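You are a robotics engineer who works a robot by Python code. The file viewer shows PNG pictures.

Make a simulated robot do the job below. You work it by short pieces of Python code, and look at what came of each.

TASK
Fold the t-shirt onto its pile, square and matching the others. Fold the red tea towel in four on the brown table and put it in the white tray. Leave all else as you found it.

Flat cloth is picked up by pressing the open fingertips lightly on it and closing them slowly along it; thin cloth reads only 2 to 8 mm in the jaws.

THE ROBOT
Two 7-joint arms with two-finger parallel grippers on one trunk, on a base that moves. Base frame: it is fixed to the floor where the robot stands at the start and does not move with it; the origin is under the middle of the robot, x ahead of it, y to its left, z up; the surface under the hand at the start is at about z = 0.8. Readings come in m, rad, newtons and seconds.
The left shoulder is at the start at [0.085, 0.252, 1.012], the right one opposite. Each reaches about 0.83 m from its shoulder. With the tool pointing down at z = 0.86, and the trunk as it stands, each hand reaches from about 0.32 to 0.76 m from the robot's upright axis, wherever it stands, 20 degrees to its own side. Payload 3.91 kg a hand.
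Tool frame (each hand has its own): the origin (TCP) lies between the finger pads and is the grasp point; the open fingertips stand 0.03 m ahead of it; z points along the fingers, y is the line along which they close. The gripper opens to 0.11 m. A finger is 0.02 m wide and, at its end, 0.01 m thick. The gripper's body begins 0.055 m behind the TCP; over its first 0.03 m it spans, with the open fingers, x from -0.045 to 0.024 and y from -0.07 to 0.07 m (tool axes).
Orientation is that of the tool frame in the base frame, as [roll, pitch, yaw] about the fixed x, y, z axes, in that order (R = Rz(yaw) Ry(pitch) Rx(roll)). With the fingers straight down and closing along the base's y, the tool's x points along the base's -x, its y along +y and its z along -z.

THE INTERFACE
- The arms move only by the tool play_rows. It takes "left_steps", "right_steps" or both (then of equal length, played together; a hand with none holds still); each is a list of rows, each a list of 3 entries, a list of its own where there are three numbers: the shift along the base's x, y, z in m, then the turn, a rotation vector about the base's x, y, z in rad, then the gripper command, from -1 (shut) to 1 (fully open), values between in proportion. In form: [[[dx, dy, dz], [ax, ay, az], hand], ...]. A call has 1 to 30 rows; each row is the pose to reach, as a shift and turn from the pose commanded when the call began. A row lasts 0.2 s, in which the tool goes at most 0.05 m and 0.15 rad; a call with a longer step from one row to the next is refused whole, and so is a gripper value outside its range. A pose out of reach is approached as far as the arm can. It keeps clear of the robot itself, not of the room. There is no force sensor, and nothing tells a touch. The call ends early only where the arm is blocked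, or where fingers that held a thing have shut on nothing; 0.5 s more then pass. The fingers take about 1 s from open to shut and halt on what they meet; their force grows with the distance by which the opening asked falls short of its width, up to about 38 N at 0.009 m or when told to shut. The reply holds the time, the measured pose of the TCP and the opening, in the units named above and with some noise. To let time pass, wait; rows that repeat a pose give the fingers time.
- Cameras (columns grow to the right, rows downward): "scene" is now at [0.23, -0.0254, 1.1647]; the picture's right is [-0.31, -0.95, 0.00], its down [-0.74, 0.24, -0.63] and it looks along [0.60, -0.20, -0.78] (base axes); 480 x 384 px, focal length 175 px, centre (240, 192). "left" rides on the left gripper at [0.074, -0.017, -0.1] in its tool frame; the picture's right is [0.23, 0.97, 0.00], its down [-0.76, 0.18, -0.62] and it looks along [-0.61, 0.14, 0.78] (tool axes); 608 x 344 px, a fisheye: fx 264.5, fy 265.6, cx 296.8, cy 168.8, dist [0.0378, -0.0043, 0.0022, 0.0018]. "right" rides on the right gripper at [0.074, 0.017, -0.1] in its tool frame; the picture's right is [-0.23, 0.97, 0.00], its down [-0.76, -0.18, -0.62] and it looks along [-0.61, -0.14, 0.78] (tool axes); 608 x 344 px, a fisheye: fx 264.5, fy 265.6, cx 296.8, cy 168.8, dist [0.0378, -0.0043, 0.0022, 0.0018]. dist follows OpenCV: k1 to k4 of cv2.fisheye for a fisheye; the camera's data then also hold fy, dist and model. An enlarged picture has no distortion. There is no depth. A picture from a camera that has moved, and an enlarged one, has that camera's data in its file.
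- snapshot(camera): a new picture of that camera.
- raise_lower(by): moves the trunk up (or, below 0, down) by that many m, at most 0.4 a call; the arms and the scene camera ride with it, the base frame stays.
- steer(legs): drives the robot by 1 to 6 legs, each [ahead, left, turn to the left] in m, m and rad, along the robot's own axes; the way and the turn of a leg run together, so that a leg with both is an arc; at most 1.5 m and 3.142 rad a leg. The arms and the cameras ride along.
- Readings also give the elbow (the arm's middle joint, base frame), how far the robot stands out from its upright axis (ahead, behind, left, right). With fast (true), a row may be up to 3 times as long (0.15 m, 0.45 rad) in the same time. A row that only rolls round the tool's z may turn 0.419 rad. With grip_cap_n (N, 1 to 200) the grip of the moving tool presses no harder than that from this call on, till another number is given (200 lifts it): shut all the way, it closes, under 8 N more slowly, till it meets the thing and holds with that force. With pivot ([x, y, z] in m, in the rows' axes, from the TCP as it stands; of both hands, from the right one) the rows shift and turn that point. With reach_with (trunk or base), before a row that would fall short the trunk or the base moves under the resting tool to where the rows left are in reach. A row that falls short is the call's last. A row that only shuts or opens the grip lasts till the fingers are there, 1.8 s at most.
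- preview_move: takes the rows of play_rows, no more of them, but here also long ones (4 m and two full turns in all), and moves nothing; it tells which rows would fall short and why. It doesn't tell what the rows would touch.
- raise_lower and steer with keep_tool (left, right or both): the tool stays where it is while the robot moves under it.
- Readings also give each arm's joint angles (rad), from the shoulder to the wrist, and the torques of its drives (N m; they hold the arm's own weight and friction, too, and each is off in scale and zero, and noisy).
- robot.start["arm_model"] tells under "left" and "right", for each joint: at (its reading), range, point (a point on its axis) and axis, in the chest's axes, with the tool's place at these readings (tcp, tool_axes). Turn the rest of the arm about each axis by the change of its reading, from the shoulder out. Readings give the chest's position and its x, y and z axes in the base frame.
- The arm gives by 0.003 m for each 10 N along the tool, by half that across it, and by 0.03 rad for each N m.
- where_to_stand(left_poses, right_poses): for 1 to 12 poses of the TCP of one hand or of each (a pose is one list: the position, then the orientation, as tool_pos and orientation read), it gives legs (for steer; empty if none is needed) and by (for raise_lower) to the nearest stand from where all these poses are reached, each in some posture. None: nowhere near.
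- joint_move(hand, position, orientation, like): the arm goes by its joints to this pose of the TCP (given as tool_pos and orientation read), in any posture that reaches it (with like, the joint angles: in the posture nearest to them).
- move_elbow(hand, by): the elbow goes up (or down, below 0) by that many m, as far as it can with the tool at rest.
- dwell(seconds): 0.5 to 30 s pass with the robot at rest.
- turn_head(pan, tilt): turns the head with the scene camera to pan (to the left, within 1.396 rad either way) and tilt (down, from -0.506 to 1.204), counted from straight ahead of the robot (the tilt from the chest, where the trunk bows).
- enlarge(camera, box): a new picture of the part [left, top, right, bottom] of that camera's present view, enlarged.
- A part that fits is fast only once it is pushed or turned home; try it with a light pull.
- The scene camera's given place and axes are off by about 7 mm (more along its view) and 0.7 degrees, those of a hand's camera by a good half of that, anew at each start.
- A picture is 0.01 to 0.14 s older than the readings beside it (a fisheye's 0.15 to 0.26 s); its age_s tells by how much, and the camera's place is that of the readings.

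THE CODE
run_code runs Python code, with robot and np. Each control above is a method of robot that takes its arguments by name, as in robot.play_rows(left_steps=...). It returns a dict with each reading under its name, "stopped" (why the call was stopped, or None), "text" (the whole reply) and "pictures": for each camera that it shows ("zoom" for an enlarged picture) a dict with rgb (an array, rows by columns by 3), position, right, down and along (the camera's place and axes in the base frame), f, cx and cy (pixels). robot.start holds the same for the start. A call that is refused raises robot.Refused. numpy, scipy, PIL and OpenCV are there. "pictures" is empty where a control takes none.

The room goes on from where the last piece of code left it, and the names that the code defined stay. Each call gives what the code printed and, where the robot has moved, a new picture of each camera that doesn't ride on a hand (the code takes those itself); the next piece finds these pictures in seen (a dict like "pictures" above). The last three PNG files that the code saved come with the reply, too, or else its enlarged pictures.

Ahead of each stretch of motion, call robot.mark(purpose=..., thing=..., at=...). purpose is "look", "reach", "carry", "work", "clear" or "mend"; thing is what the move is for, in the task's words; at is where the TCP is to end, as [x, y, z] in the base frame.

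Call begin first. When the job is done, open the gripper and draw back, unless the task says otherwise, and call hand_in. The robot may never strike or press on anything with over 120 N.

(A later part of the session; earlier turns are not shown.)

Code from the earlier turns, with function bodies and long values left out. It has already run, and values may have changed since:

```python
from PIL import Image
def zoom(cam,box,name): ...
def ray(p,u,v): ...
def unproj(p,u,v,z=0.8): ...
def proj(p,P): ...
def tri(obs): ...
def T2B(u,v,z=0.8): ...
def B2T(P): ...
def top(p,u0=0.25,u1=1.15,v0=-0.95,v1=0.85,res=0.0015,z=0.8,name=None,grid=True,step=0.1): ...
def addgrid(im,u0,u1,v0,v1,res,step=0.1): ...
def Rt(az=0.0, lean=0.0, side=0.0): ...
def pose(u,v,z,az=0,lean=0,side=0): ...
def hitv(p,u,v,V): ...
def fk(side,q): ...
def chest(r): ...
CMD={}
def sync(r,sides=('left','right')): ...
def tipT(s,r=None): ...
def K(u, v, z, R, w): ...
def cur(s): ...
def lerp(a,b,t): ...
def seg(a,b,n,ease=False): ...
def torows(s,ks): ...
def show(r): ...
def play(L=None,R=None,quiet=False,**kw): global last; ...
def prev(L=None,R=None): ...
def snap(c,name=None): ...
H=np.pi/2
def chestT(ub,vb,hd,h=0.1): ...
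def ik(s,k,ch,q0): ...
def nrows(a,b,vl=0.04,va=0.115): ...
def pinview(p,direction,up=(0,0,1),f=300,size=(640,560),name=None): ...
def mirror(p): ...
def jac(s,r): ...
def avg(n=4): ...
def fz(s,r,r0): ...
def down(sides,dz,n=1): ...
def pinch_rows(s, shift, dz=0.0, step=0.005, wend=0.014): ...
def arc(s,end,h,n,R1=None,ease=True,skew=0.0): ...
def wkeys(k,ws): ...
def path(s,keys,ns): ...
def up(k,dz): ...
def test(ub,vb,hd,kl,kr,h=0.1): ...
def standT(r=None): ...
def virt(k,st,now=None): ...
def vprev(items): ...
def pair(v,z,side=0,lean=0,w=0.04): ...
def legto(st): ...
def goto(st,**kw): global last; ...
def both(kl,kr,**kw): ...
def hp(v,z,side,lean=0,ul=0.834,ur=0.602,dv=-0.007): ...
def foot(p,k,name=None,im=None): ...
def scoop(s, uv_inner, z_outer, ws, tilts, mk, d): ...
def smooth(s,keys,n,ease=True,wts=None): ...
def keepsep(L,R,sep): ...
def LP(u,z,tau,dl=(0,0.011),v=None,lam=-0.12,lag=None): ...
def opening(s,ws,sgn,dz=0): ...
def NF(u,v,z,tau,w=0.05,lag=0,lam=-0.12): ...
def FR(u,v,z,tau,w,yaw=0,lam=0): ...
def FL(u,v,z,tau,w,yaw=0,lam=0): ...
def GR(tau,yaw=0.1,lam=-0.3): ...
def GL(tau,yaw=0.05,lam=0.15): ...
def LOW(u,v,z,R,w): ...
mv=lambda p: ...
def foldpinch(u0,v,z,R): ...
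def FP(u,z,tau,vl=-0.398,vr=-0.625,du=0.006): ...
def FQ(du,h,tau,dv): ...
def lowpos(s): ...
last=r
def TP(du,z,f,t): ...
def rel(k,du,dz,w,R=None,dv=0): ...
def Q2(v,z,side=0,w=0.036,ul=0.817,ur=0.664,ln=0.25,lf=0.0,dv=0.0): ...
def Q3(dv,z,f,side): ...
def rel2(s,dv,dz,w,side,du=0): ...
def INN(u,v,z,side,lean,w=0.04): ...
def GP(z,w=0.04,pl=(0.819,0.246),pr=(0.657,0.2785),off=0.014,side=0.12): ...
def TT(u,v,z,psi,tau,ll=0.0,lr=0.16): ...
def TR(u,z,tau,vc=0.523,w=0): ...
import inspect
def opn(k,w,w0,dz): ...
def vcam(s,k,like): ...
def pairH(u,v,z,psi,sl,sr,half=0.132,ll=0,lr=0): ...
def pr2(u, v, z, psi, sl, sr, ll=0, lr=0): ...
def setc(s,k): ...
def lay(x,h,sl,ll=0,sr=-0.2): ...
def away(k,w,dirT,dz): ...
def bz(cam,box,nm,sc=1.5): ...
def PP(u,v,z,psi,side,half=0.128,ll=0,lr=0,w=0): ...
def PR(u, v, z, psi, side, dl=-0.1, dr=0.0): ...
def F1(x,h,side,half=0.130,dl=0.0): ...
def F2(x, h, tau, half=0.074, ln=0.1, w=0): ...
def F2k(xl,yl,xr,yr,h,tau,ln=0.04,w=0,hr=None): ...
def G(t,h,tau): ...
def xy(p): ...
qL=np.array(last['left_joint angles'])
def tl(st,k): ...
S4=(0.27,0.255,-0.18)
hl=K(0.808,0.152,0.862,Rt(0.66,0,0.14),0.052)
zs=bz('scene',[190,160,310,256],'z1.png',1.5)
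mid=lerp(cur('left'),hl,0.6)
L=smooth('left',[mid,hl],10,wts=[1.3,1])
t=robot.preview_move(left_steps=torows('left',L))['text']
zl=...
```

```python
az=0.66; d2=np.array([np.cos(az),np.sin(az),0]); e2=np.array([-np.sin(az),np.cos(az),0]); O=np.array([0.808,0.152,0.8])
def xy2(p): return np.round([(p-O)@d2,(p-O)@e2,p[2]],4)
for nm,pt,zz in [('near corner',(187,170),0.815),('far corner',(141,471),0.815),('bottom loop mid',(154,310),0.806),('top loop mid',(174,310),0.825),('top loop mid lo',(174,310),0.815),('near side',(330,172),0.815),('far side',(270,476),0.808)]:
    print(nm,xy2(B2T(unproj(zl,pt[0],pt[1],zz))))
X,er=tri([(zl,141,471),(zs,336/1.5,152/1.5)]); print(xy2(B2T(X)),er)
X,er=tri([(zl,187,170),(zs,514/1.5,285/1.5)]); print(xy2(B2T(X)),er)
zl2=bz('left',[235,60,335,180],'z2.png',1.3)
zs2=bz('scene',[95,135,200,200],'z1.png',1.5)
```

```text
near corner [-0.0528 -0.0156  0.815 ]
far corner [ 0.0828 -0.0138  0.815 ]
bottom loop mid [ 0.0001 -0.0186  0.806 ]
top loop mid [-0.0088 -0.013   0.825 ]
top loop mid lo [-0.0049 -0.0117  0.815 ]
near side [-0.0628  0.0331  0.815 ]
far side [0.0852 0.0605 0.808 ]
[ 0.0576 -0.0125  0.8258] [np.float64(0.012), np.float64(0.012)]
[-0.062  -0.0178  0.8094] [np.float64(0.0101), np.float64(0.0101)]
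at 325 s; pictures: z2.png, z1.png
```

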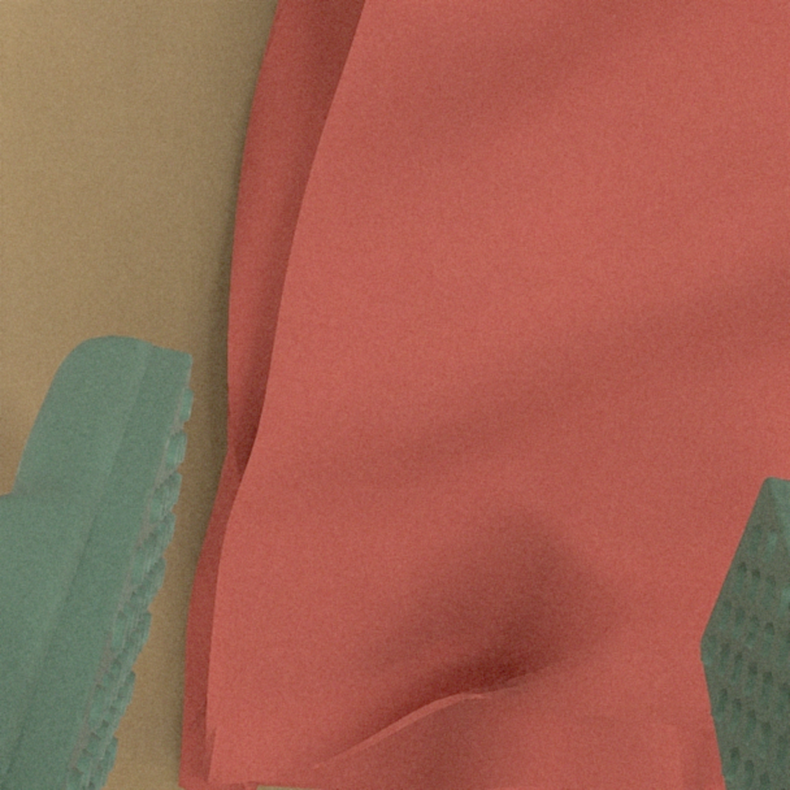

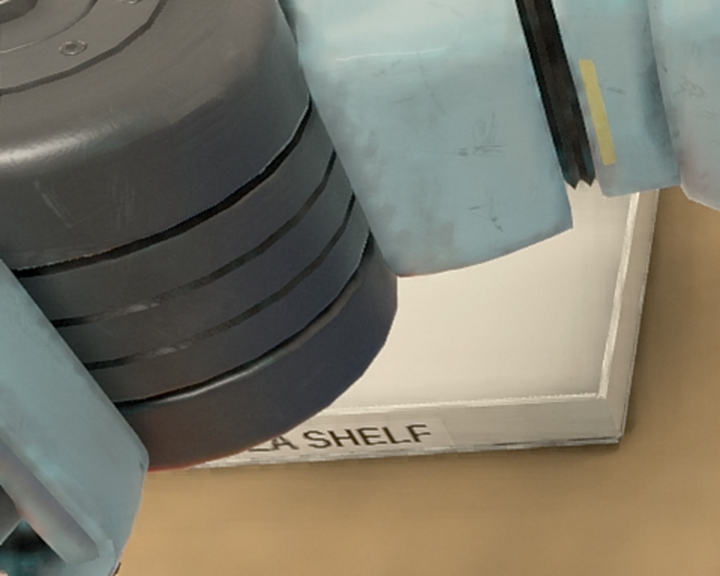

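```python
c=O+0.007*d2-0.002*e2; Rl=Rt(az,0,0.12)
L=path('left',[K(c[0],c[1],0.835,Rl,0.048),K(c[0],c[1],0.809,Rl,0.048)],[2,4]); r=play(L,None,quiet=True)
for i in range(5):
    er=(tipT('left',last)-tipT('left'))[2]; print(tipT('left').round(4),round(er*1000,1), last['left_joint torques'])
    if er>0.0015 or tipT('left')[2]<0.8015: break
    down(['left'],0.002)
zl=bz('left',[170,20,450,210],'z2.png',1.2); zs=bz('scene',[190,160,310,256],'z1.png',1.5)
```

```text
[0.8148 0.1547 0.809 ] 0.1 [20.67, -0.47, 6.55, 0.26, 0.05, -0.06, 0.05]
[0.8148 0.1547 0.807 ] 1.1 [18.93, -0.79, 5.77, -0.39, -0.17, 0.11, 0.01]
[0.8148 0.1547 0.805 ] 2.9 [16.79, -0.38, 5.29, 0.36, -0.07, 0.38, 0.05]
at 328 s; pictures: scene, z2.png, z1.png
```

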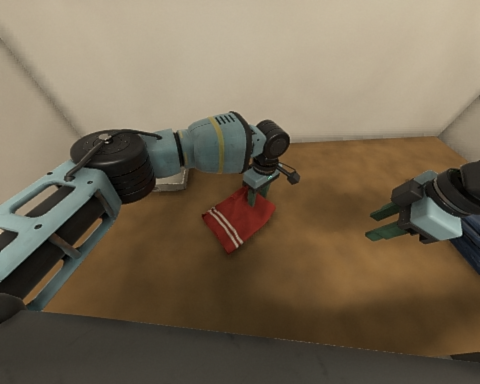

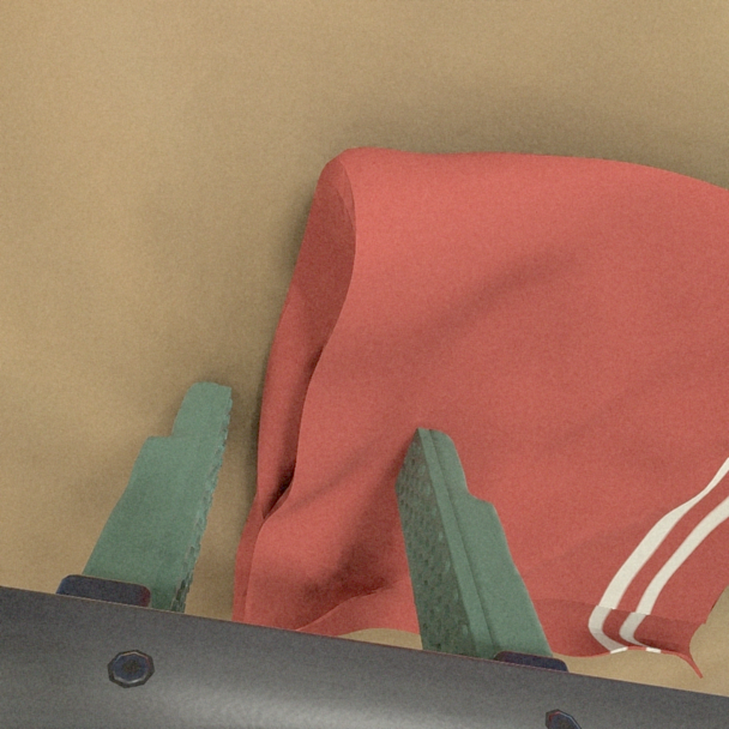

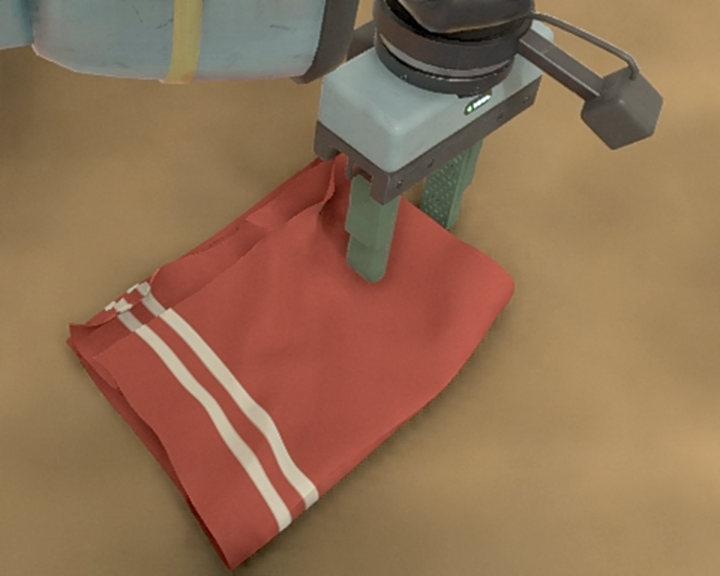

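```python
L=pinch_rows('left',e2[:2],dz=0.0008,wend=0.016); r=play(L,None,quiet=True); print(last['left_grip_width'],(tipT('left',last)-tipT('left')).round(4))
a=cur('left'); a2=dict(a,tip=a['tip']+0.008*T2B(*e2)+[0,0,0.042])
robot.mark(purpose='carry',thing='red tea towel',at=list(map(float,T2B(0.975,0.46,0.85))))
r=play(seg(a,a2,4,True),None)
zl=bz('left',[170,0,470,210],'z2.png',1.2); zs=bz('scene',[190,160,310,256],'z1.png',1.5)
```

```text
0.0038 [-0.0009 -0.0003  0.0062]
t 330.9 stopped None base [0.2708 0.2555] -0.185 out [0.6, 0.3, 0.34, 0.62] chestz 1.1106
  left tip [0.7964 0.1779 0.8478] err [-0.5543  0.3266  0.0288] w 0.0032 elb [0.7192 0.4491 1.0899] 
     q [2.063, 0.148, -1.639, 1.321, 1.616, -1.607, 2.016] tq [19.76, 0.51, 7.53, -0.19, 0.19, -0.18, -0.08]
  right tip [ 0.6312 -0.0645  0.9298] err [0.032  0.2213 0.3   ] w 0.0451 elb [ 0.3825 -0.3273  1.1089] 
     q [2.121, 1.211, -1.457, 2.29, 1.667, -1.419, 0.026] tq [11.34, 0.74, 7.77, -1.36, 0.19, 0.25, 0.59]
at 331 s; pictures: scene, z2.png, z1.png
```

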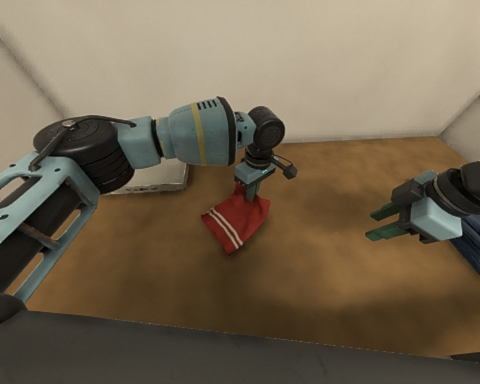

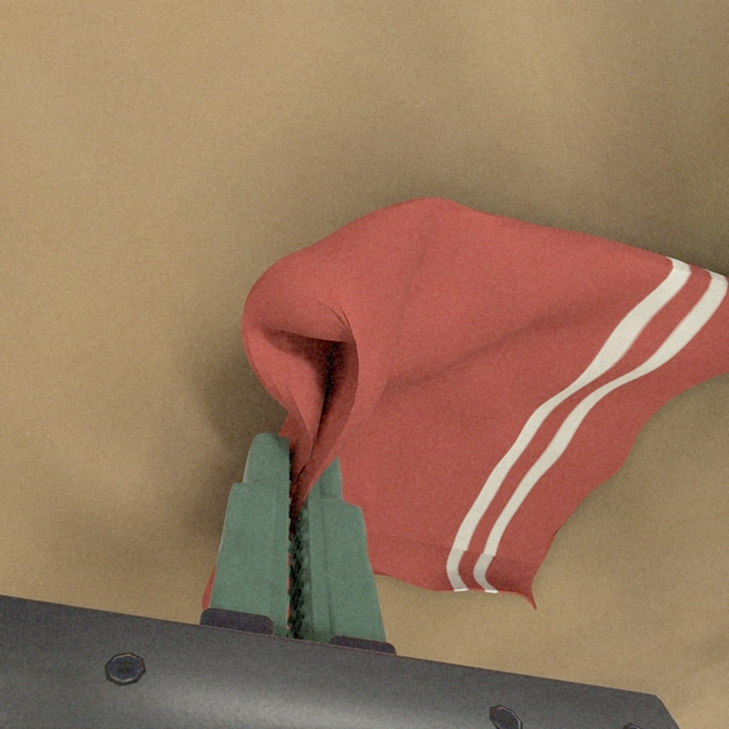

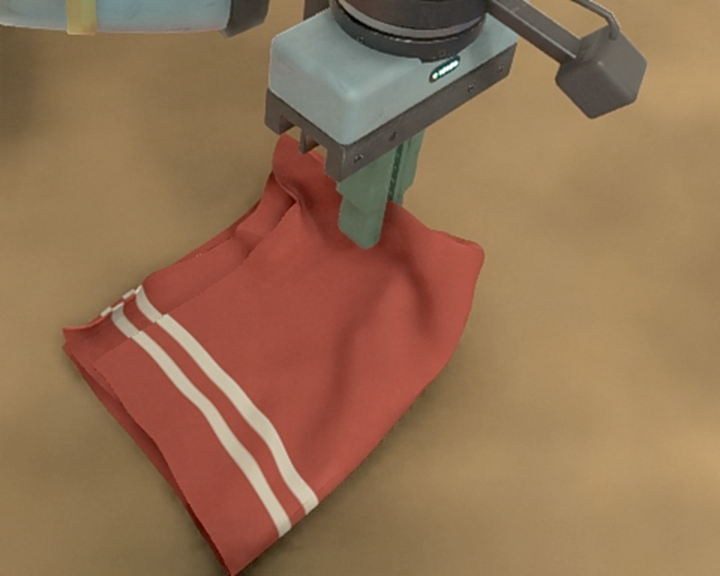

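```python
ks=[K(0.772,0.212,0.92,Rt(0.62,0,0.1),0),K(0.76,0.27,1.0,Rt(0.5,0,0.12),0),K(0.85,0.42,1.035,Rt(0.25,0,0.2),0),K(0.972,0.60,1.025,Rt(0,0,0.33),0)]
L=smooth('left',ks,24,wts=[1.1,1.2,1.5,2.0])
t=robot.preview_move(left_steps=torows('left',L))['text']; print(t)
if t.startswith('every row'):
    r=play(L,None)
    pl=snap('left','a_left.png'); pr=snap('right'); zs=bz('scene',[80,80,220,205],'z1.png',1.8)
```

```text
every row is in reach
t 336.1 stopped None base [0.2708 0.2555] -0.185 out [0.69, 0.3, 0.5, 0.62] chestz 1.112
  left tip [0.9722 0.6002 1.0252] err [0.2101 0.227  0.1538] w 0.0032 elb [0.6809 0.6219 1.1939] 
     q [2.454, 0.663, -1.895, 0.918, 1.541, -1.798, 0.358] tq [20.3, -2.44, 5.26, -1.61, -0.42, -0.03, -0.05]
  right tip [ 0.6313 -0.0646  0.9296] err [0.1584 0.1578 0.1   ] w 0.0451 elb [ 0.3824 -0.3272  1.1101] 
     q [2.117, 1.211, -1.459, 2.29, 1.663, -1.417, 0.026] tq [11.96, 0.34, 7.49, -1.47, 0.19, 0.18, 0.56]
at 338 s; pictures: scene, a_left.png, z1.png
```

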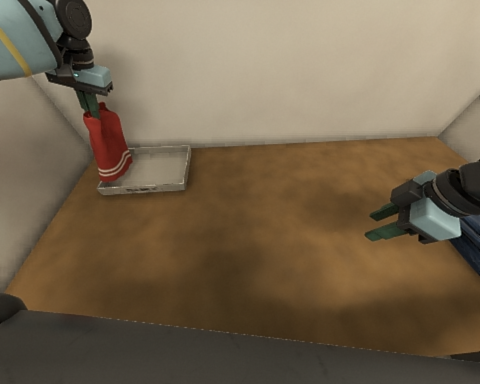

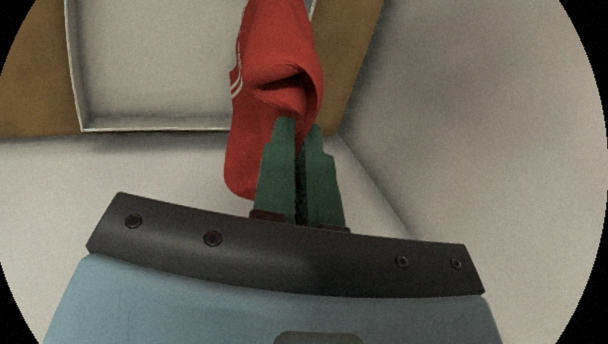

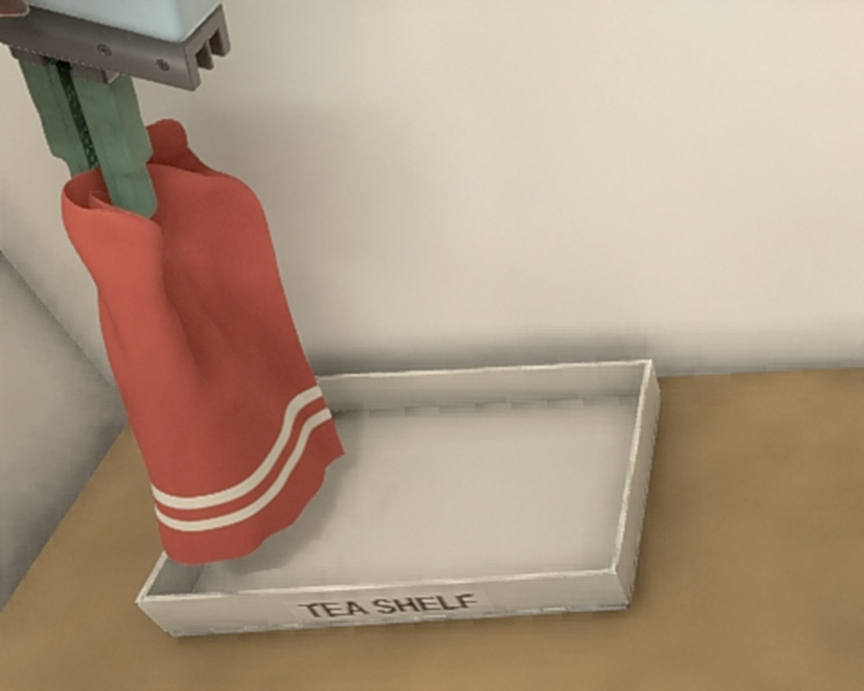

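```python
zl=bz('left',[40,0,380,215],'z2.png',1.4)
for nm,pt in [('far right',(652,362)),('near right',(617,572)),('near left',(138,600))]: print(nm,B2T(unproj(zs,pt[0]/1.8,pt[1]/1.8,0.835)).round(3))
for nm,pt in [('far right rim',(82,131)),('right rim',(65,3)),('far rim',(225,130)),('left rim',(315,5))]: print(nm,B2T(unproj(pl,*pt,0.835)).round(3))
for z in (0.85,0.865,0.88):
    print(z,[B2T(unproj(zs,a/1.8,b/1.8,z)).round(3).tolist() for a,b in[(170,560),(245,555),(343,455)]])
zr=bz('right',[330,130,470,230],'z3.png',1)
```

```text
far right [1.063 0.376 0.835]
near right [0.863 0.378 0.835]
near left [0.865 0.648 0.835]
far right rim [1.09  0.393 0.835]
right rim [0.93  0.395 0.835]
far rim [1.093 0.59  0.835]
left rim [0.915 0.674 0.835]
0.85 [[0.88, 0.627, 0.85], [0.88, 0.586, 0.85], [0.963, 0.555, 0.85]]
0.865 [[0.865, 0.612, 0.865], [0.866, 0.573, 0.865], [0.945, 0.543, 0.865]]
0.88 [[0.851, 0.598, 0.88], [0.851, 0.56, 0.88], [0.927, 0.531, 0.88]]
at 339 s; pictures: z2.png, z3.png
```

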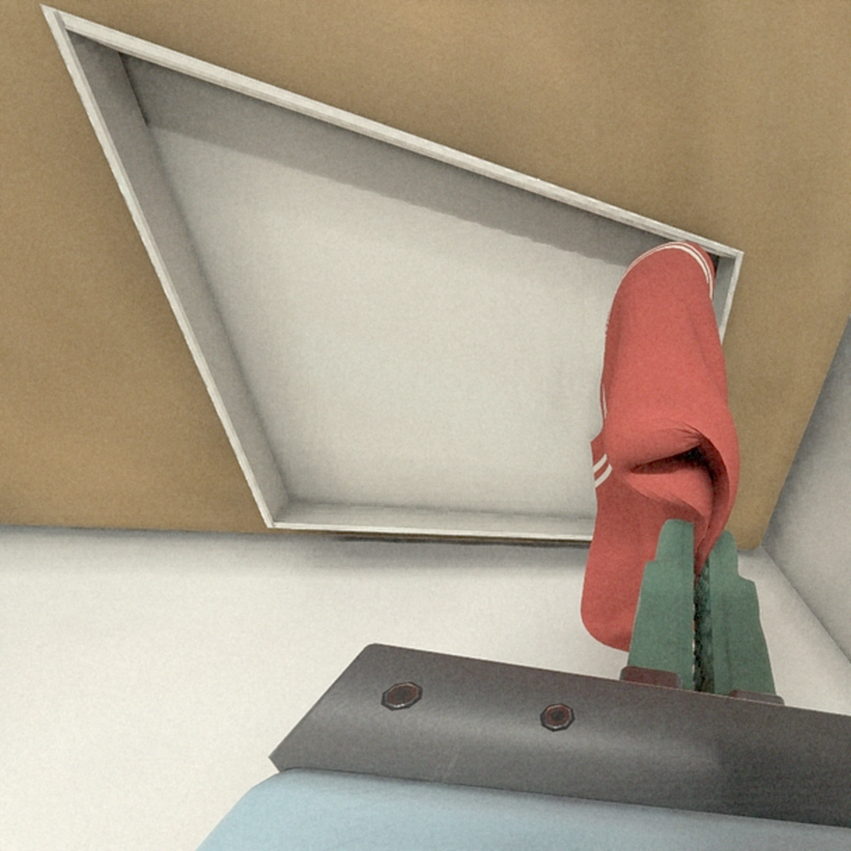

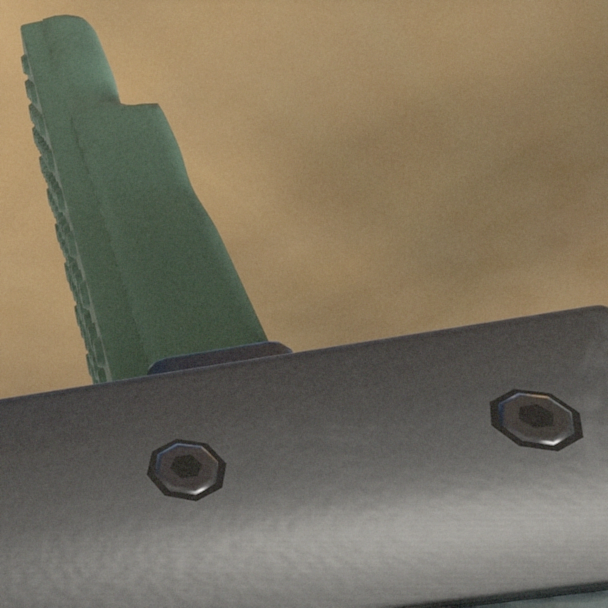

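```python
for nm,pt in [('near right',(42,6)),('near left',(742,253)),('far right',(270,528)),('far mid',(590,541))]: print(nm,B2T(unproj(zl,pt[0]/1.4,pt[1]/1.4,0.835)).round(3))
for nm,pt in [('floor near right',(148,124)),('floor far right',(288,500))]: print(nm,B2T(unproj(zl,pt[0]/1.4,pt[1]/1.4,0.804)).round(3))
for z in (0.85,0.865,0.88):
    print(z,[B2T(unproj(zl,a/1.4,b/1.4,z)).round(3).tolist() for a,b in[(690,242),(640,258),(591,445),(716,275)]])
print([B2T(unproj(zl,a/1.4,b/1.4,1.02)).round(3).tolist() for a,b in[(680,430),(605,645)]])
zl2=bz('left',[200,0,340,130],'z2.png',1.3); zs2=bz('scene',[85,135,150,190],'z1.png',1.8)
```

```text
near right [0.881 0.395 0.835]
near left [0.884 0.674 0.835]
far right [1.091 0.393 0.835]
far mid [1.095 0.598 0.835]
floor near right [0.905 0.398 0.804]
floor far right [1.087 0.394 0.804]
0.85 [[0.888, 0.635, 0.85], [0.901, 0.608, 0.85], [1.008, 0.59, 0.85], [0.898, 0.654, 0.85]]
0.865 [[0.888, 0.63, 0.865], [0.901, 0.605, 0.865], [1.002, 0.587, 0.865], [0.898, 0.649, 0.865]]
0.88 [[0.889, 0.625, 0.88], [0.901, 0.601, 0.88], [0.996, 0.585, 0.88], [0.898, 0.643, 0.88]]
[[0.937, 0.587, 1.02], [1.028, 0.573, 1.02]]
at 339 s; pictures: z2.png, z1.png
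```

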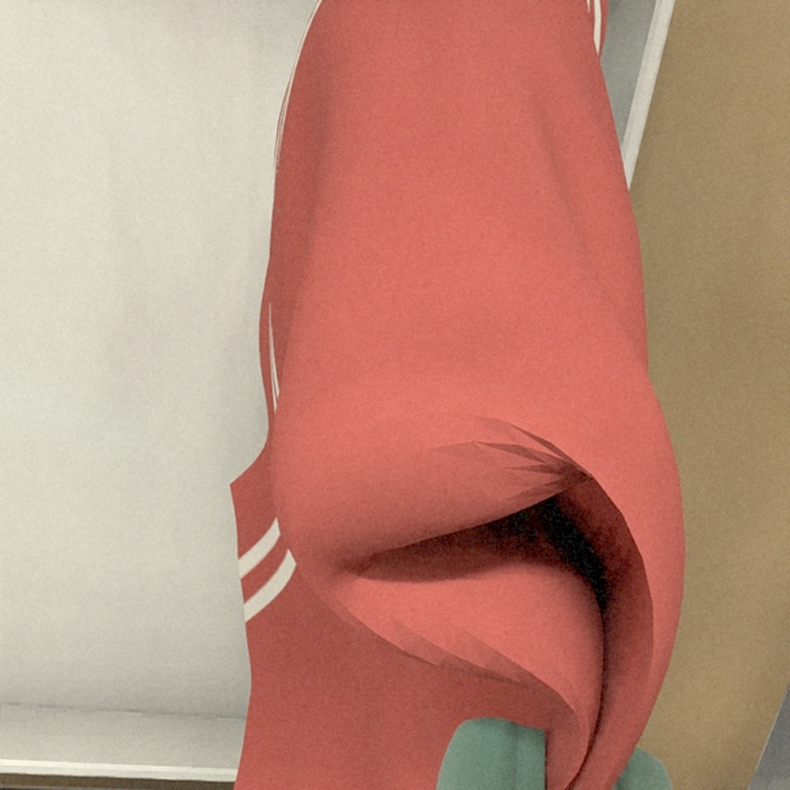

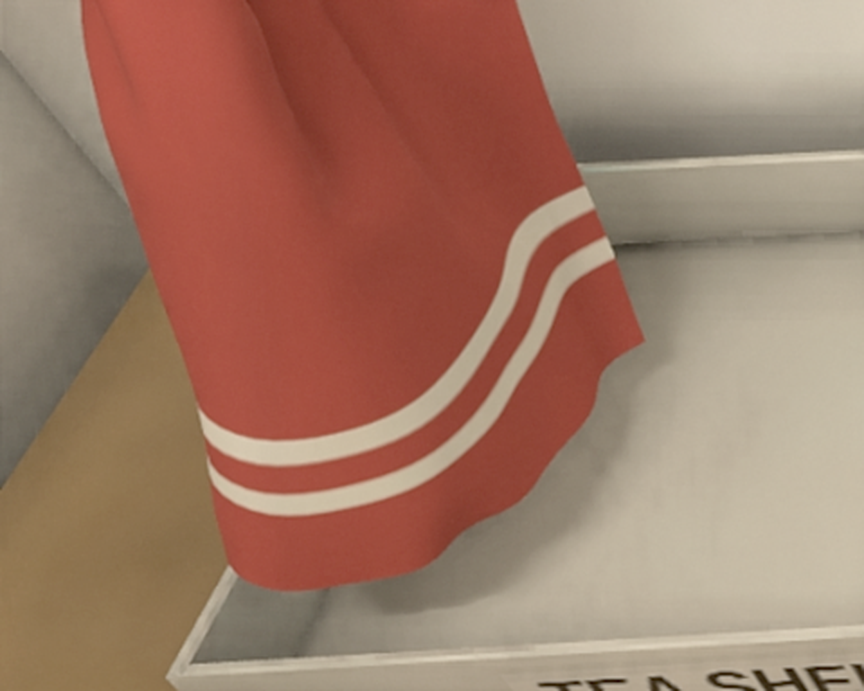

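```python
k0=K(0.997,0.622,0.992,Rt(0,0.1,0.38),0)
ks=[K(0.997,0.595,0.973,Rt(0,0.1,0.42),0),K(0.996,0.56,0.945,Rt(0,0.1,0.48),0),K(0.995,0.52,0.902,Rt(0,0.1,0.55),0),K(0.993,0.476,0.85,Rt(0,0.1,0.62),0)]
L=seg(cur('left'),k0,5,True)
sv=dict(CMD); setc('left',k0); L+=smooth('left',ks,14,wts=[1,1,1.2,1.3]); CMD.update(sv)
kend=K(0.992,0.456,0.826,Rt(0,0.1,0.66),0)
qL=np.array(last['left_joint angles']); st=standT(); tl(st,k0); tl(st,kend)
t=robot.preview_move(left_steps=torows('left',L+[kend]))['text']; print(t)
if t.startswith('every row'):
    r=play(L,None)
    zl=bz('left',[150,0,520,215],'z2.png',1.3); zs=bz('scene',[85,120,215,205],'z1.png',2)
```

```text
[ 0.27  0.26 -0.18] [1.   0.62 0.99] [ 2.4   0.7  -1.92  0.94  1.46 -1.64  0.35] 0.0 0.0 elbow [0.68 0.63 1.18]
[ 0.27  0.26 -0.18] [0.99 0.46 0.83] [ 2.07  0.23 -2.03  0.76  1.34 -1.6   0.71] 0.0 0.0 elbow [0.72 0.48 1.09]
every row is in reach
t 343.4 stopped None base [0.2708 0.2555] -0.185 out [0.72, 0.3, 0.41, 0.62] chestz 1.1115
  left tip [0.9926 0.4765 0.8499] err [-0.3532  0.4675 -0.0761] w 0.0032 elb [0.7213 0.5129 1.1069] 
     q [2.147, 0.33, -2.023, 0.88, 1.363, -1.607, 0.714] tq [22.09, -0.47, 4.81, -2.73, -0.55, -0.23, 0.0]
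  right tip [ 0.6313 -0.0645  0.9297] err [0.1269 0.2528 0.2   ] w 0.0451 elb [ 0.3824 -0.3273  1.109 ] 
     q [2.119, 1.211, -1.459, 2.29, 1.665, -1.419, 0.026] tq [11.88, 0.87, 7.67, -1.39, 0.16, 0.23, 0.62]
at 343 s; pictures: scene, z2.png, z1.png
```

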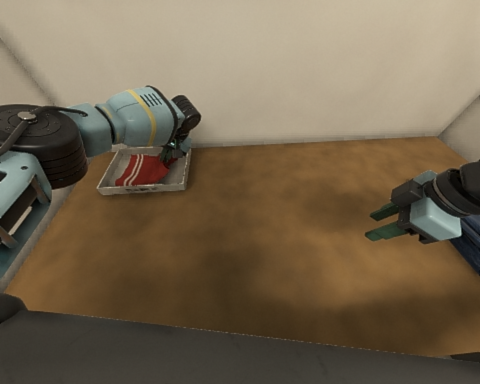

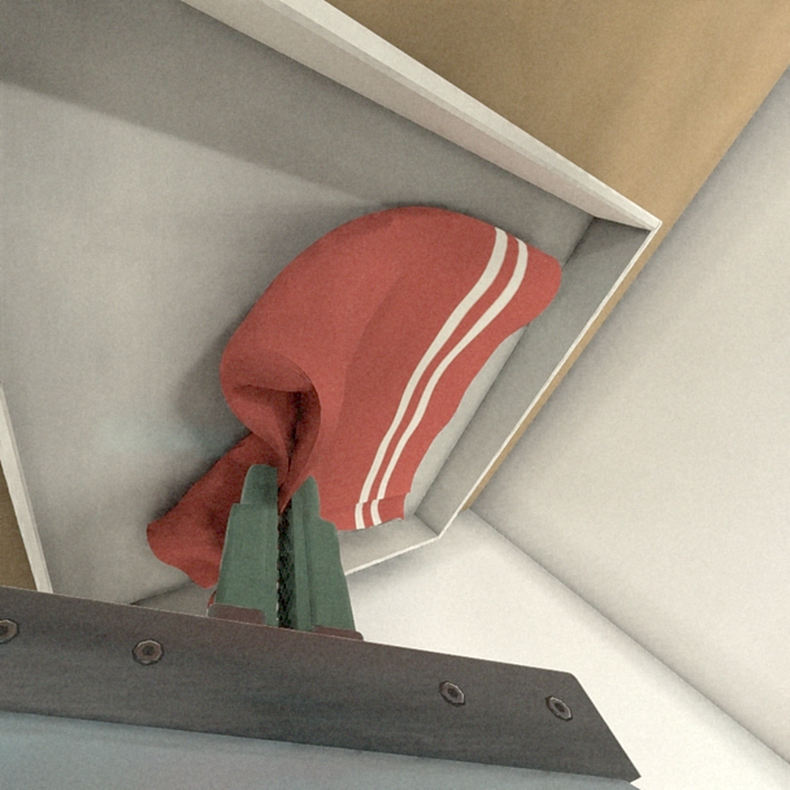

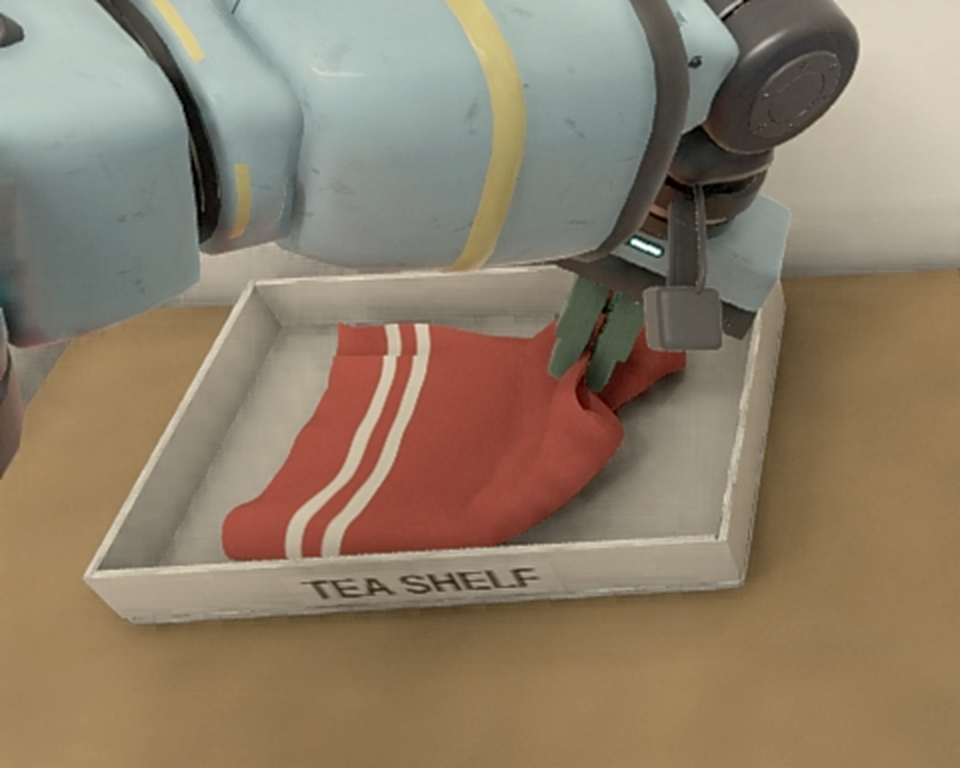

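```python
for nm,pt,zz in [('stripe near',(558,262),0.815),('stripe mid',(470,385),0.81),('stripe far',(404,515),0.81),('near side',(410,207),0.815),('far fold corner',(148,535),0.83),('near fold corner',(222,365),0.845),('floor NL',(595,217),0.804),('floor FL',(412,513),0.804)]:
    print(nm,B2T(unproj(zl,pt[0]/1.3,pt[1]/1.3,zz)).round(3))
X,er=tri([(zl,148/1.3,535/1.3),(zs,686/2,362/2)]); print(B2T(X).round(3),er)
X,er=tri([(zl,222/1.3,365/1.3),(zs,622/2,430/2)]); print(B2T(X).round(3),er)
```

```text
stripe near [0.912 0.658 0.815]
stripe mid [0.981 0.651 0.81 ]
stripe far [1.098 0.665 0.81 ]
near side [0.909 0.532 0.815]
far fold corner [1.023 0.433 0.83 ]
near fold corner [0.949 0.448 0.845]
floor NL [0.89  0.693 0.804]
floor FL [1.108 0.689 0.804]
[1.342 0.545 0.531] [np.float64(0.0021), np.float64(0.0021)]
[0.956 0.451 0.822] [np.float64(0.0091), np.float64(0.0091)]
at 343 s; pictures: none, as the robot has not moved
```

```python
Re=Rt(0,0.1,0.70); kend=K(0.992,0.459,0.826,Re,0)
L=seg(cur('left'),kend,4,True)
ax=Re[:,2]
l1=dict(kend,tip=kend['tip']-0.006*ax+[0,0,0.005],w=0.03)
l2=dict(l1,tip=l1['tip']-0.035*ax+[0,0,0.004],w=0.034)
l3=K(0.95,0.385,0.92,Rt(0.05,0.15,0.4),0.05)
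l4=K(0.80,0.33,0.97,Rt(0.1,0.3,0.0),0.09)
L+=seg(dict(kend,w=0.007),l1,3)+[l1]
sv=dict(CMD); setc('left',l1); L2=smooth('left',[l2,l3,l4],16,wts=[1.3,1.3,2.0]); CMD.update(sv)
t=robot.preview_move(left_steps=torows('left',L+L2))['text']; print(t)
print([B2T(k['tip']-k['R'][:,1]*np.sign(B2T(k['R'][:,1])[1])*(k['w']/2+0.01)).round(3).tolist() for k in (L[-4:]+L2[:9])])
if t.startswith('every row'):
    r=play(L[:4],None,quiet=True); print((tipT('left',last)-tipT('left')).round(4))
    robot.mark(purpose='clear',thing='red tea towel',at=list(map(float,l4['tip']-0.03*l4['R'][:,2])))
    r=play(L[4:]+L2,None)
    pl=snap('left','a_left.png'); zs=bz('scene',[90,130,200,205],'z1.png',2)
```

```text
every row is in reach
[[0.992, 0.444, 0.818], [0.992, 0.44, 0.819], [0.991, 0.436, 0.819], [0.991, 0.436, 0.819], [0.992, 0.434, 0.822], [0.992, 0.431, 0.826], [0.991, 0.427, 0.832], [0.99, 0.421, 0.839], [0.988, 0.413, 0.847], [0.984, 0.402, 0.859], [0.976, 0.384, 0.876], [0.964, 0.365, 0.894], [0.949, 0.351, 0.908]]
[-0.0001  0.0008  0.0003]
t 348.9 stopped None base [0.2708 0.2555] -0.185 out [0.52, 0.3, 0.51, 0.62] chestz 1.1116
  left tip [0.7995 0.3306 0.9706] err [-0.4755  0.6264  0.5758] w 0.0899 elb [0.6797 0.6287 1.1861] 
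     q [2.416, 0.689, -1.712, 2.018, 1.524, -1.531, 1.602] tq [15.14, -0.6, 7.22, -2.1, -0.26, 0.1, 0.01]
  right tip [ 0.6311 -0.0646  0.9296] err [-0.0315  0.0949  0.1   ] w 0.0451 elb [ 0.3824 -0.3273  1.109 ] 
     q [2.119, 1.211, -1.459, 2.29, 1.665, -1.417, 0.026] tq [11.84, 0.37, 7.71, -1.32, 0.13, 0.23, 0.61]
at 349 s; pictures: scene, a_left.png, z1.png
```

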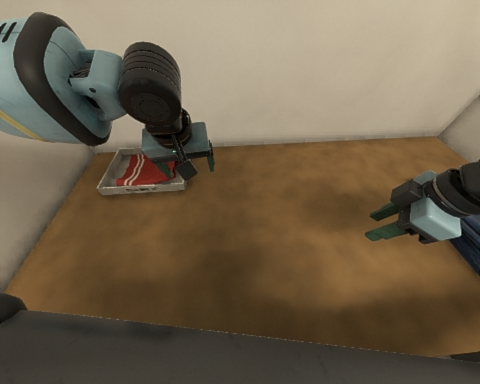

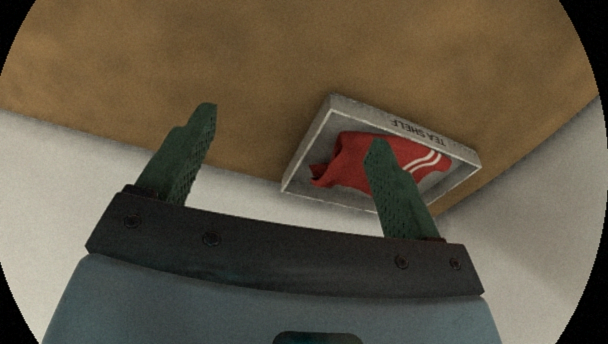

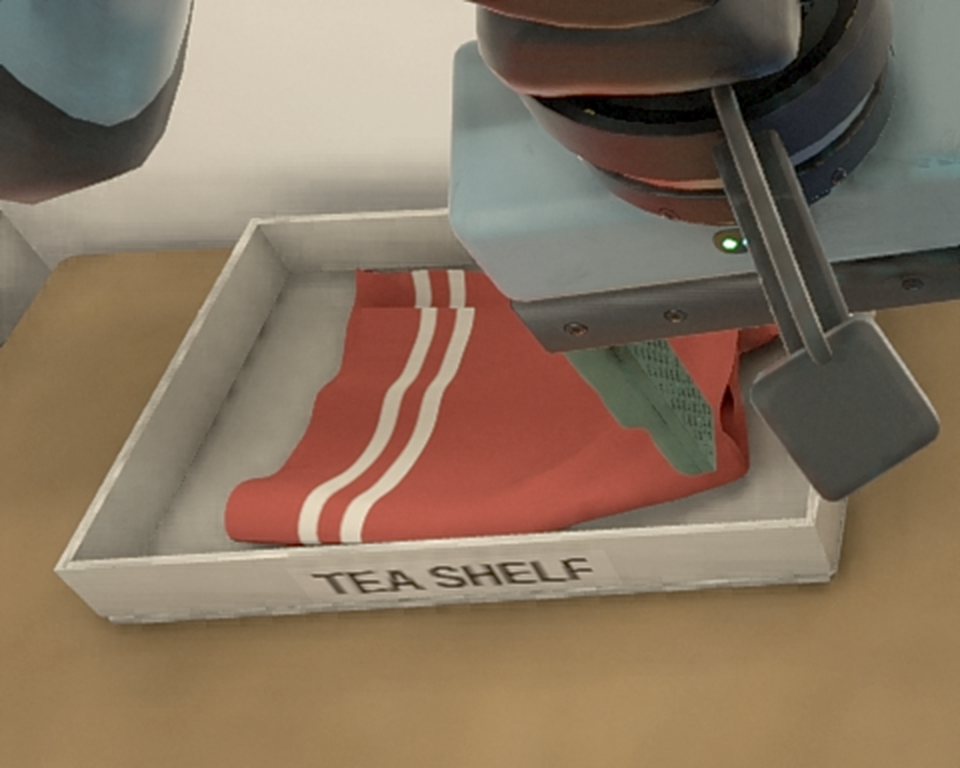

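```python
zl=zoom('left',[280,85,490,230],'z2.png')
im=np.array(Image.open('z2.png'))[::-1,::-1]; im=np.clip((im/255.)**0.65*255*1.15,0,255).astype(np.uint8); Image.fromarray(im).resize((900,900),Image.LANCZOS).save('z2.png')
zl2=zoom('left',[290,115,390,215],'z3.png')
im=np.array(Image.open('z3.png'))[::-1,::-1]; im=np.clip((im/255.)**0.65*255*1.15,0,255).astype(np.uint8); Image.fromarray(im).resize((900,900),Image.LANCZOS).save('z3.png')
```

```text
at 349 s; pictures: z2.png, z3.png
```

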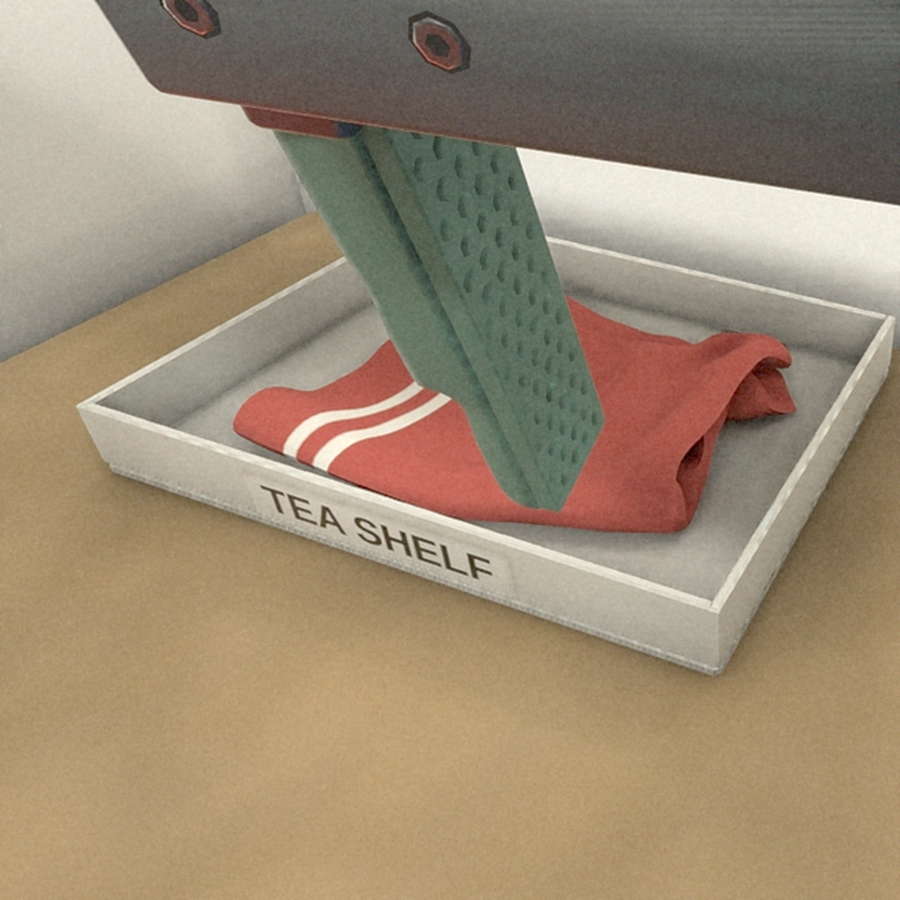

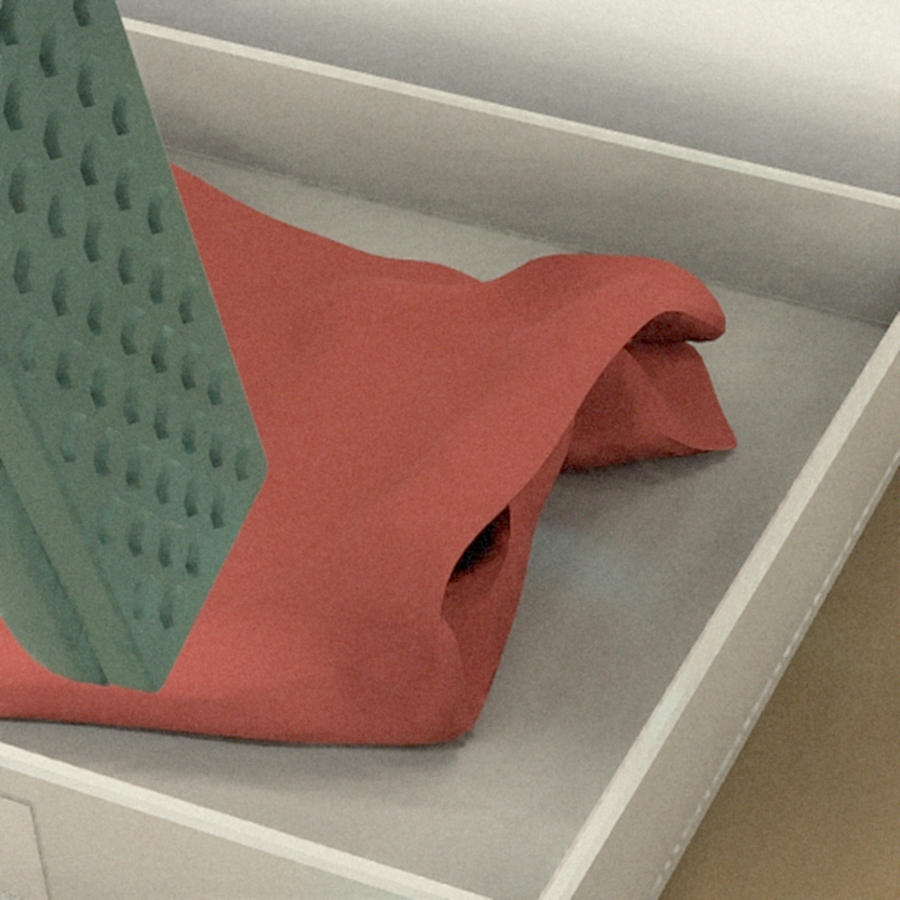

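```python
def uf(x,y): return ((899-x)*608/900,(899-y)*608/900)
for nm,pt,zs_ in [('far leg tip',(736,445),(0.807,)),('near leg',(465,740),(0.807,)),('far leg inner',(565,470),(0.807,)),('arch top edge',(630,335),(0.83,0.84,0.85)),('top far corner',(722,330),(0.82,0.83,0.84)),('ridge',(600,256),(0.83,0.84))]:
    print(nm,[B2T(unproj(zl2,*uf(*pt),z)).round(3).tolist() for z in zs_])
for nm,pt,zz in [('rim NR',(718,607),0.835),('rim FR',(893,317),0.835),('rim NL',(78,405),0.835),('near stripe corner',(236,428),0.807)]:
    print(nm,B2T(unproj(zl,*uf(*pt),zz)).round(3))
print(B2T(zl['position']).round(3))
```

```text
far leg tip [[1.048, 0.423, 0.807]]
near leg [[0.949, 0.434, 0.807]]
far leg inner [[1.026, 0.45, 0.807]]
arch top edge [[1.044, 0.444, 0.83], [1.029, 0.439, 0.84], [1.015, 0.433, 0.85]]
top far corner [[1.068, 0.434, 0.82], [1.053, 0.428, 0.83], [1.038, 0.423, 0.84]]
ridge [[1.069, 0.462, 0.83], [1.053, 0.455, 0.84]]
rim NR [0.892 0.394 0.835]
rim FR [1.11  0.393 0.835]
rim NL [0.895 0.679 0.835]
near stripe corner [0.933 0.648 0.807]
[0.693 0.303 1.072]
at 349 s; pictures: none, as the robot has not moved
```

```python
Rp=Rt(H,0.25,-0.02)
hv=K(0.988,0.452,0.875,Rp,0.012); pk=K(0.988,0.456,0.818,Rp,0.012)
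qL=np.array(last['left_joint angles']); tl(st,hv); tl(st,pk)
n=nrows(cur('left'),hv)+2
mid=lerp(cur('left'),hv,0.6); mid['tip']=mid['tip']+[0,0,0.012]
L=smooth('left',[mid,hv],n,wts=[1.4,1])
t=robot.preview_move(left_steps=torows('left',L+[pk]))['text']; print(t,n)
if t.startswith('every row'):
    robot.mark(purpose='work',thing='red tea towel',at=list(map(float,pk['tip']-0.03*pk['R'][:,2])))
    r=play(L,None)
    zl=bz('left',[150,10,450,215],'z2.png',1.4); zs=bz('scene',[90,130,200,205],'z1.png',2)
```

```text
[ 0.27  0.26 -0.18] [0.99 0.45 0.88] [ 2.15  0.44 -1.8   0.88  1.53 -1.58  2.19] 0.0 0.0 elbow [0.72 0.55 1.12]
[ 0.27  0.26 -0.18] [0.99 0.46 0.82] [ 2.06  0.43 -1.81  0.84  1.5  -1.49  2.19] 0.0 0.0 elbow [0.72 0.54 1.09]
every row is in reach 15
t 352.3 stopped None base [0.2708 0.2555] -0.185 out [0.73, 0.3, 0.44, 0.62] chestz 1.111
  left tip [0.9874 0.4526 0.8746] err [-0.5614  0.5909 -0.3629] w 0.0119 elb [0.7167 0.5495 1.117 ] 
     q [2.162, 0.445, -1.806, 0.888, 1.539, -1.588, 2.194] tq [22.46, 0.19, 5.27, -0.67, -0.29, 0.02, 0.02]
  right tip [ 0.6314 -0.0645  0.9296] err [0.2219 0.2842 0.1   ] w 0.0451 elb [ 0.3824 -0.3273  1.109 ] 
     q [2.119, 1.211, -1.457, 2.29, 1.667, -1.419, 0.026] tq [11.78, 0.99, 7.58, -1.63, 0.19, 0.25, 0.61]
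at 352 s; pictures: scene, z2.png, z1.png
```

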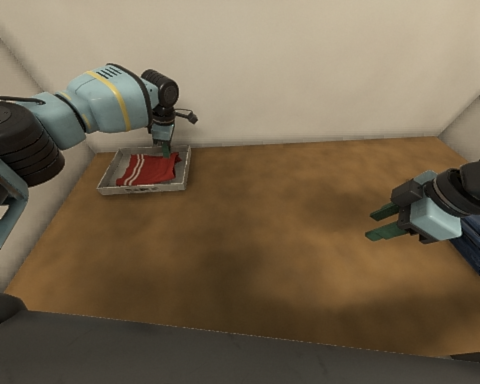

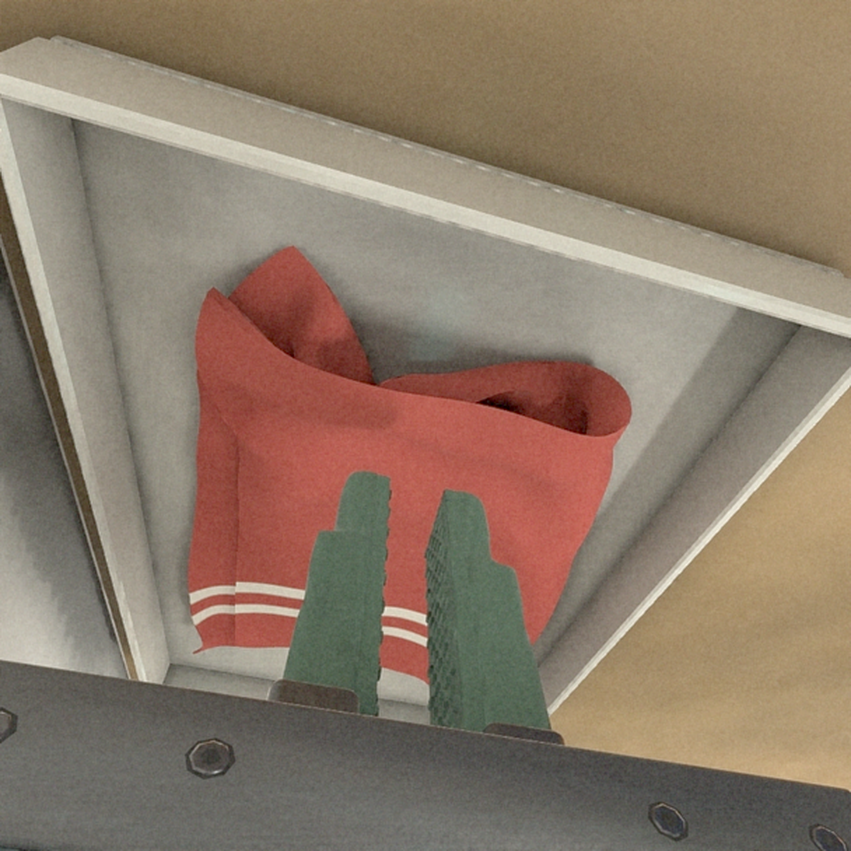

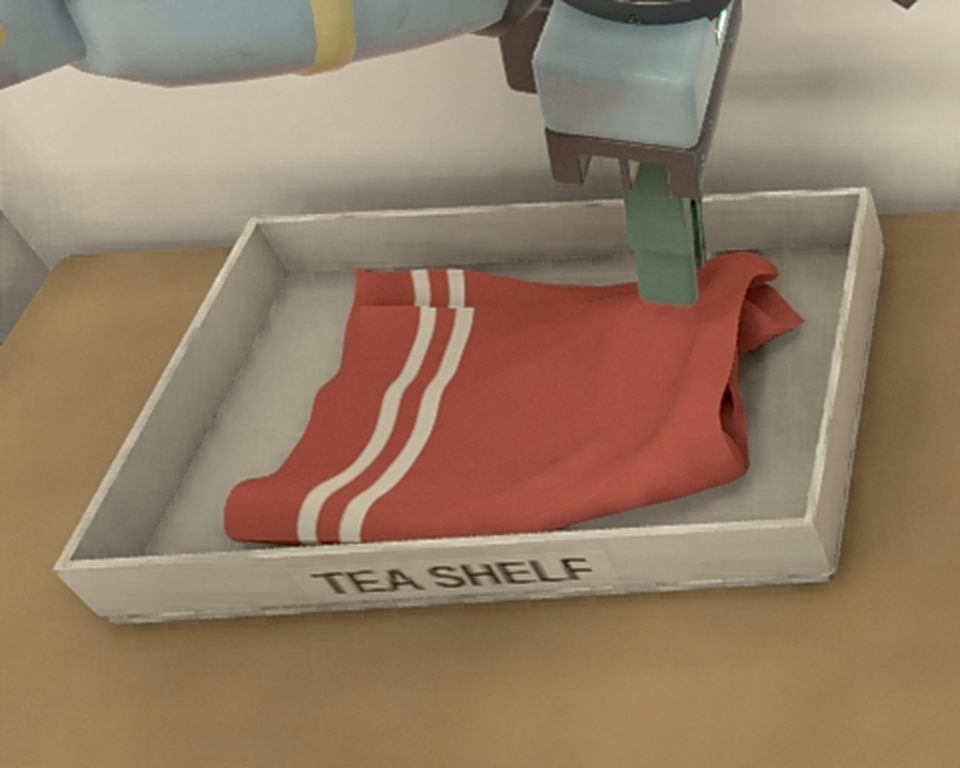

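```python
for nm,a,b in [('top far corner',(212,288),(778,272)),('bottom tip',(294,246),(803,320)),('near top',(600,436),(721,425)),('near bottom',(600,366),(747,465)),('crown',(290,355),(748,288)),('rim NR',(851,335),(810,520)),('rim FR',(0,90),(864,189))]:
    X,er=tri([(zl,a[0]/1.4,a[1]/1.4),(zs,b[0]/2,b[1]/2)]); print(nm,B2T(X).round(3),np.round(er,4),'| left only @.81/.83',B2T(unproj(zl,a[0]/1.4,a[1]/1.4,0.81)).round(3),B2T(unproj(zl,a[0]/1.4,a[1]/1.4,0.83)).round(3))
for nm,a in [('floor FR',(76,120)),('floor FL',(170,665)),('floor N',(640,460))]: print(nm,B2T(unproj(zl,a[0]/1.4,a[1]/1.4,0.806)).round(3))
zl2=bz('left',[190,60,330,180],'z2.png',1.4); zs2=bz('scene',[150,143,195,185],'z1.png',1.6)
```

```text
top far corner [1.052 0.434 0.807] [0.0118 0.0118] | left only @.81/.83 [1.054 0.446 0.81 ] [1.048 0.435 0.83 ]
bottom tip [1.033 0.424 0.792] [0.0112 0.0112] | left only @.81/.83 [1.032 0.429 0.81 ] [1.028 0.419 0.83 ]
near top [0.933 0.437 0.828] [0.0126 0.0126] | left only @.81/.83 [0.923 0.464 0.81 ] [0.933 0.45  0.83 ]
near bottom [0.933 0.432 0.801] [0.0105 0.0105] | left only @.81/.83 [0.936 0.44  0.81 ] [0.943 0.429 0.83 ]
crown [1.026 0.44  0.821] [0.012 0.012] | left only @.81/.83 [1.031 0.462 0.81 ] [1.027 0.449 0.83 ]
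rim NR [0.882 0.397 0.82 ] [0.011 0.011] | left only @.81/.83 [0.872 0.412 0.81 ] [0.887 0.405 0.83 ]
rim FR [1.098 0.398 0.814] [0.0111 0.0111] | left only @.81/.83 [1.102 0.412 0.81 ] [1.091 0.404 0.83 ]
floor FR [1.087 0.415 0.806]
floor FL [1.091 0.693 0.806]
floor N [0.903 0.472 0.806]
at 352 s; pictures: z2.png, z1.png
```

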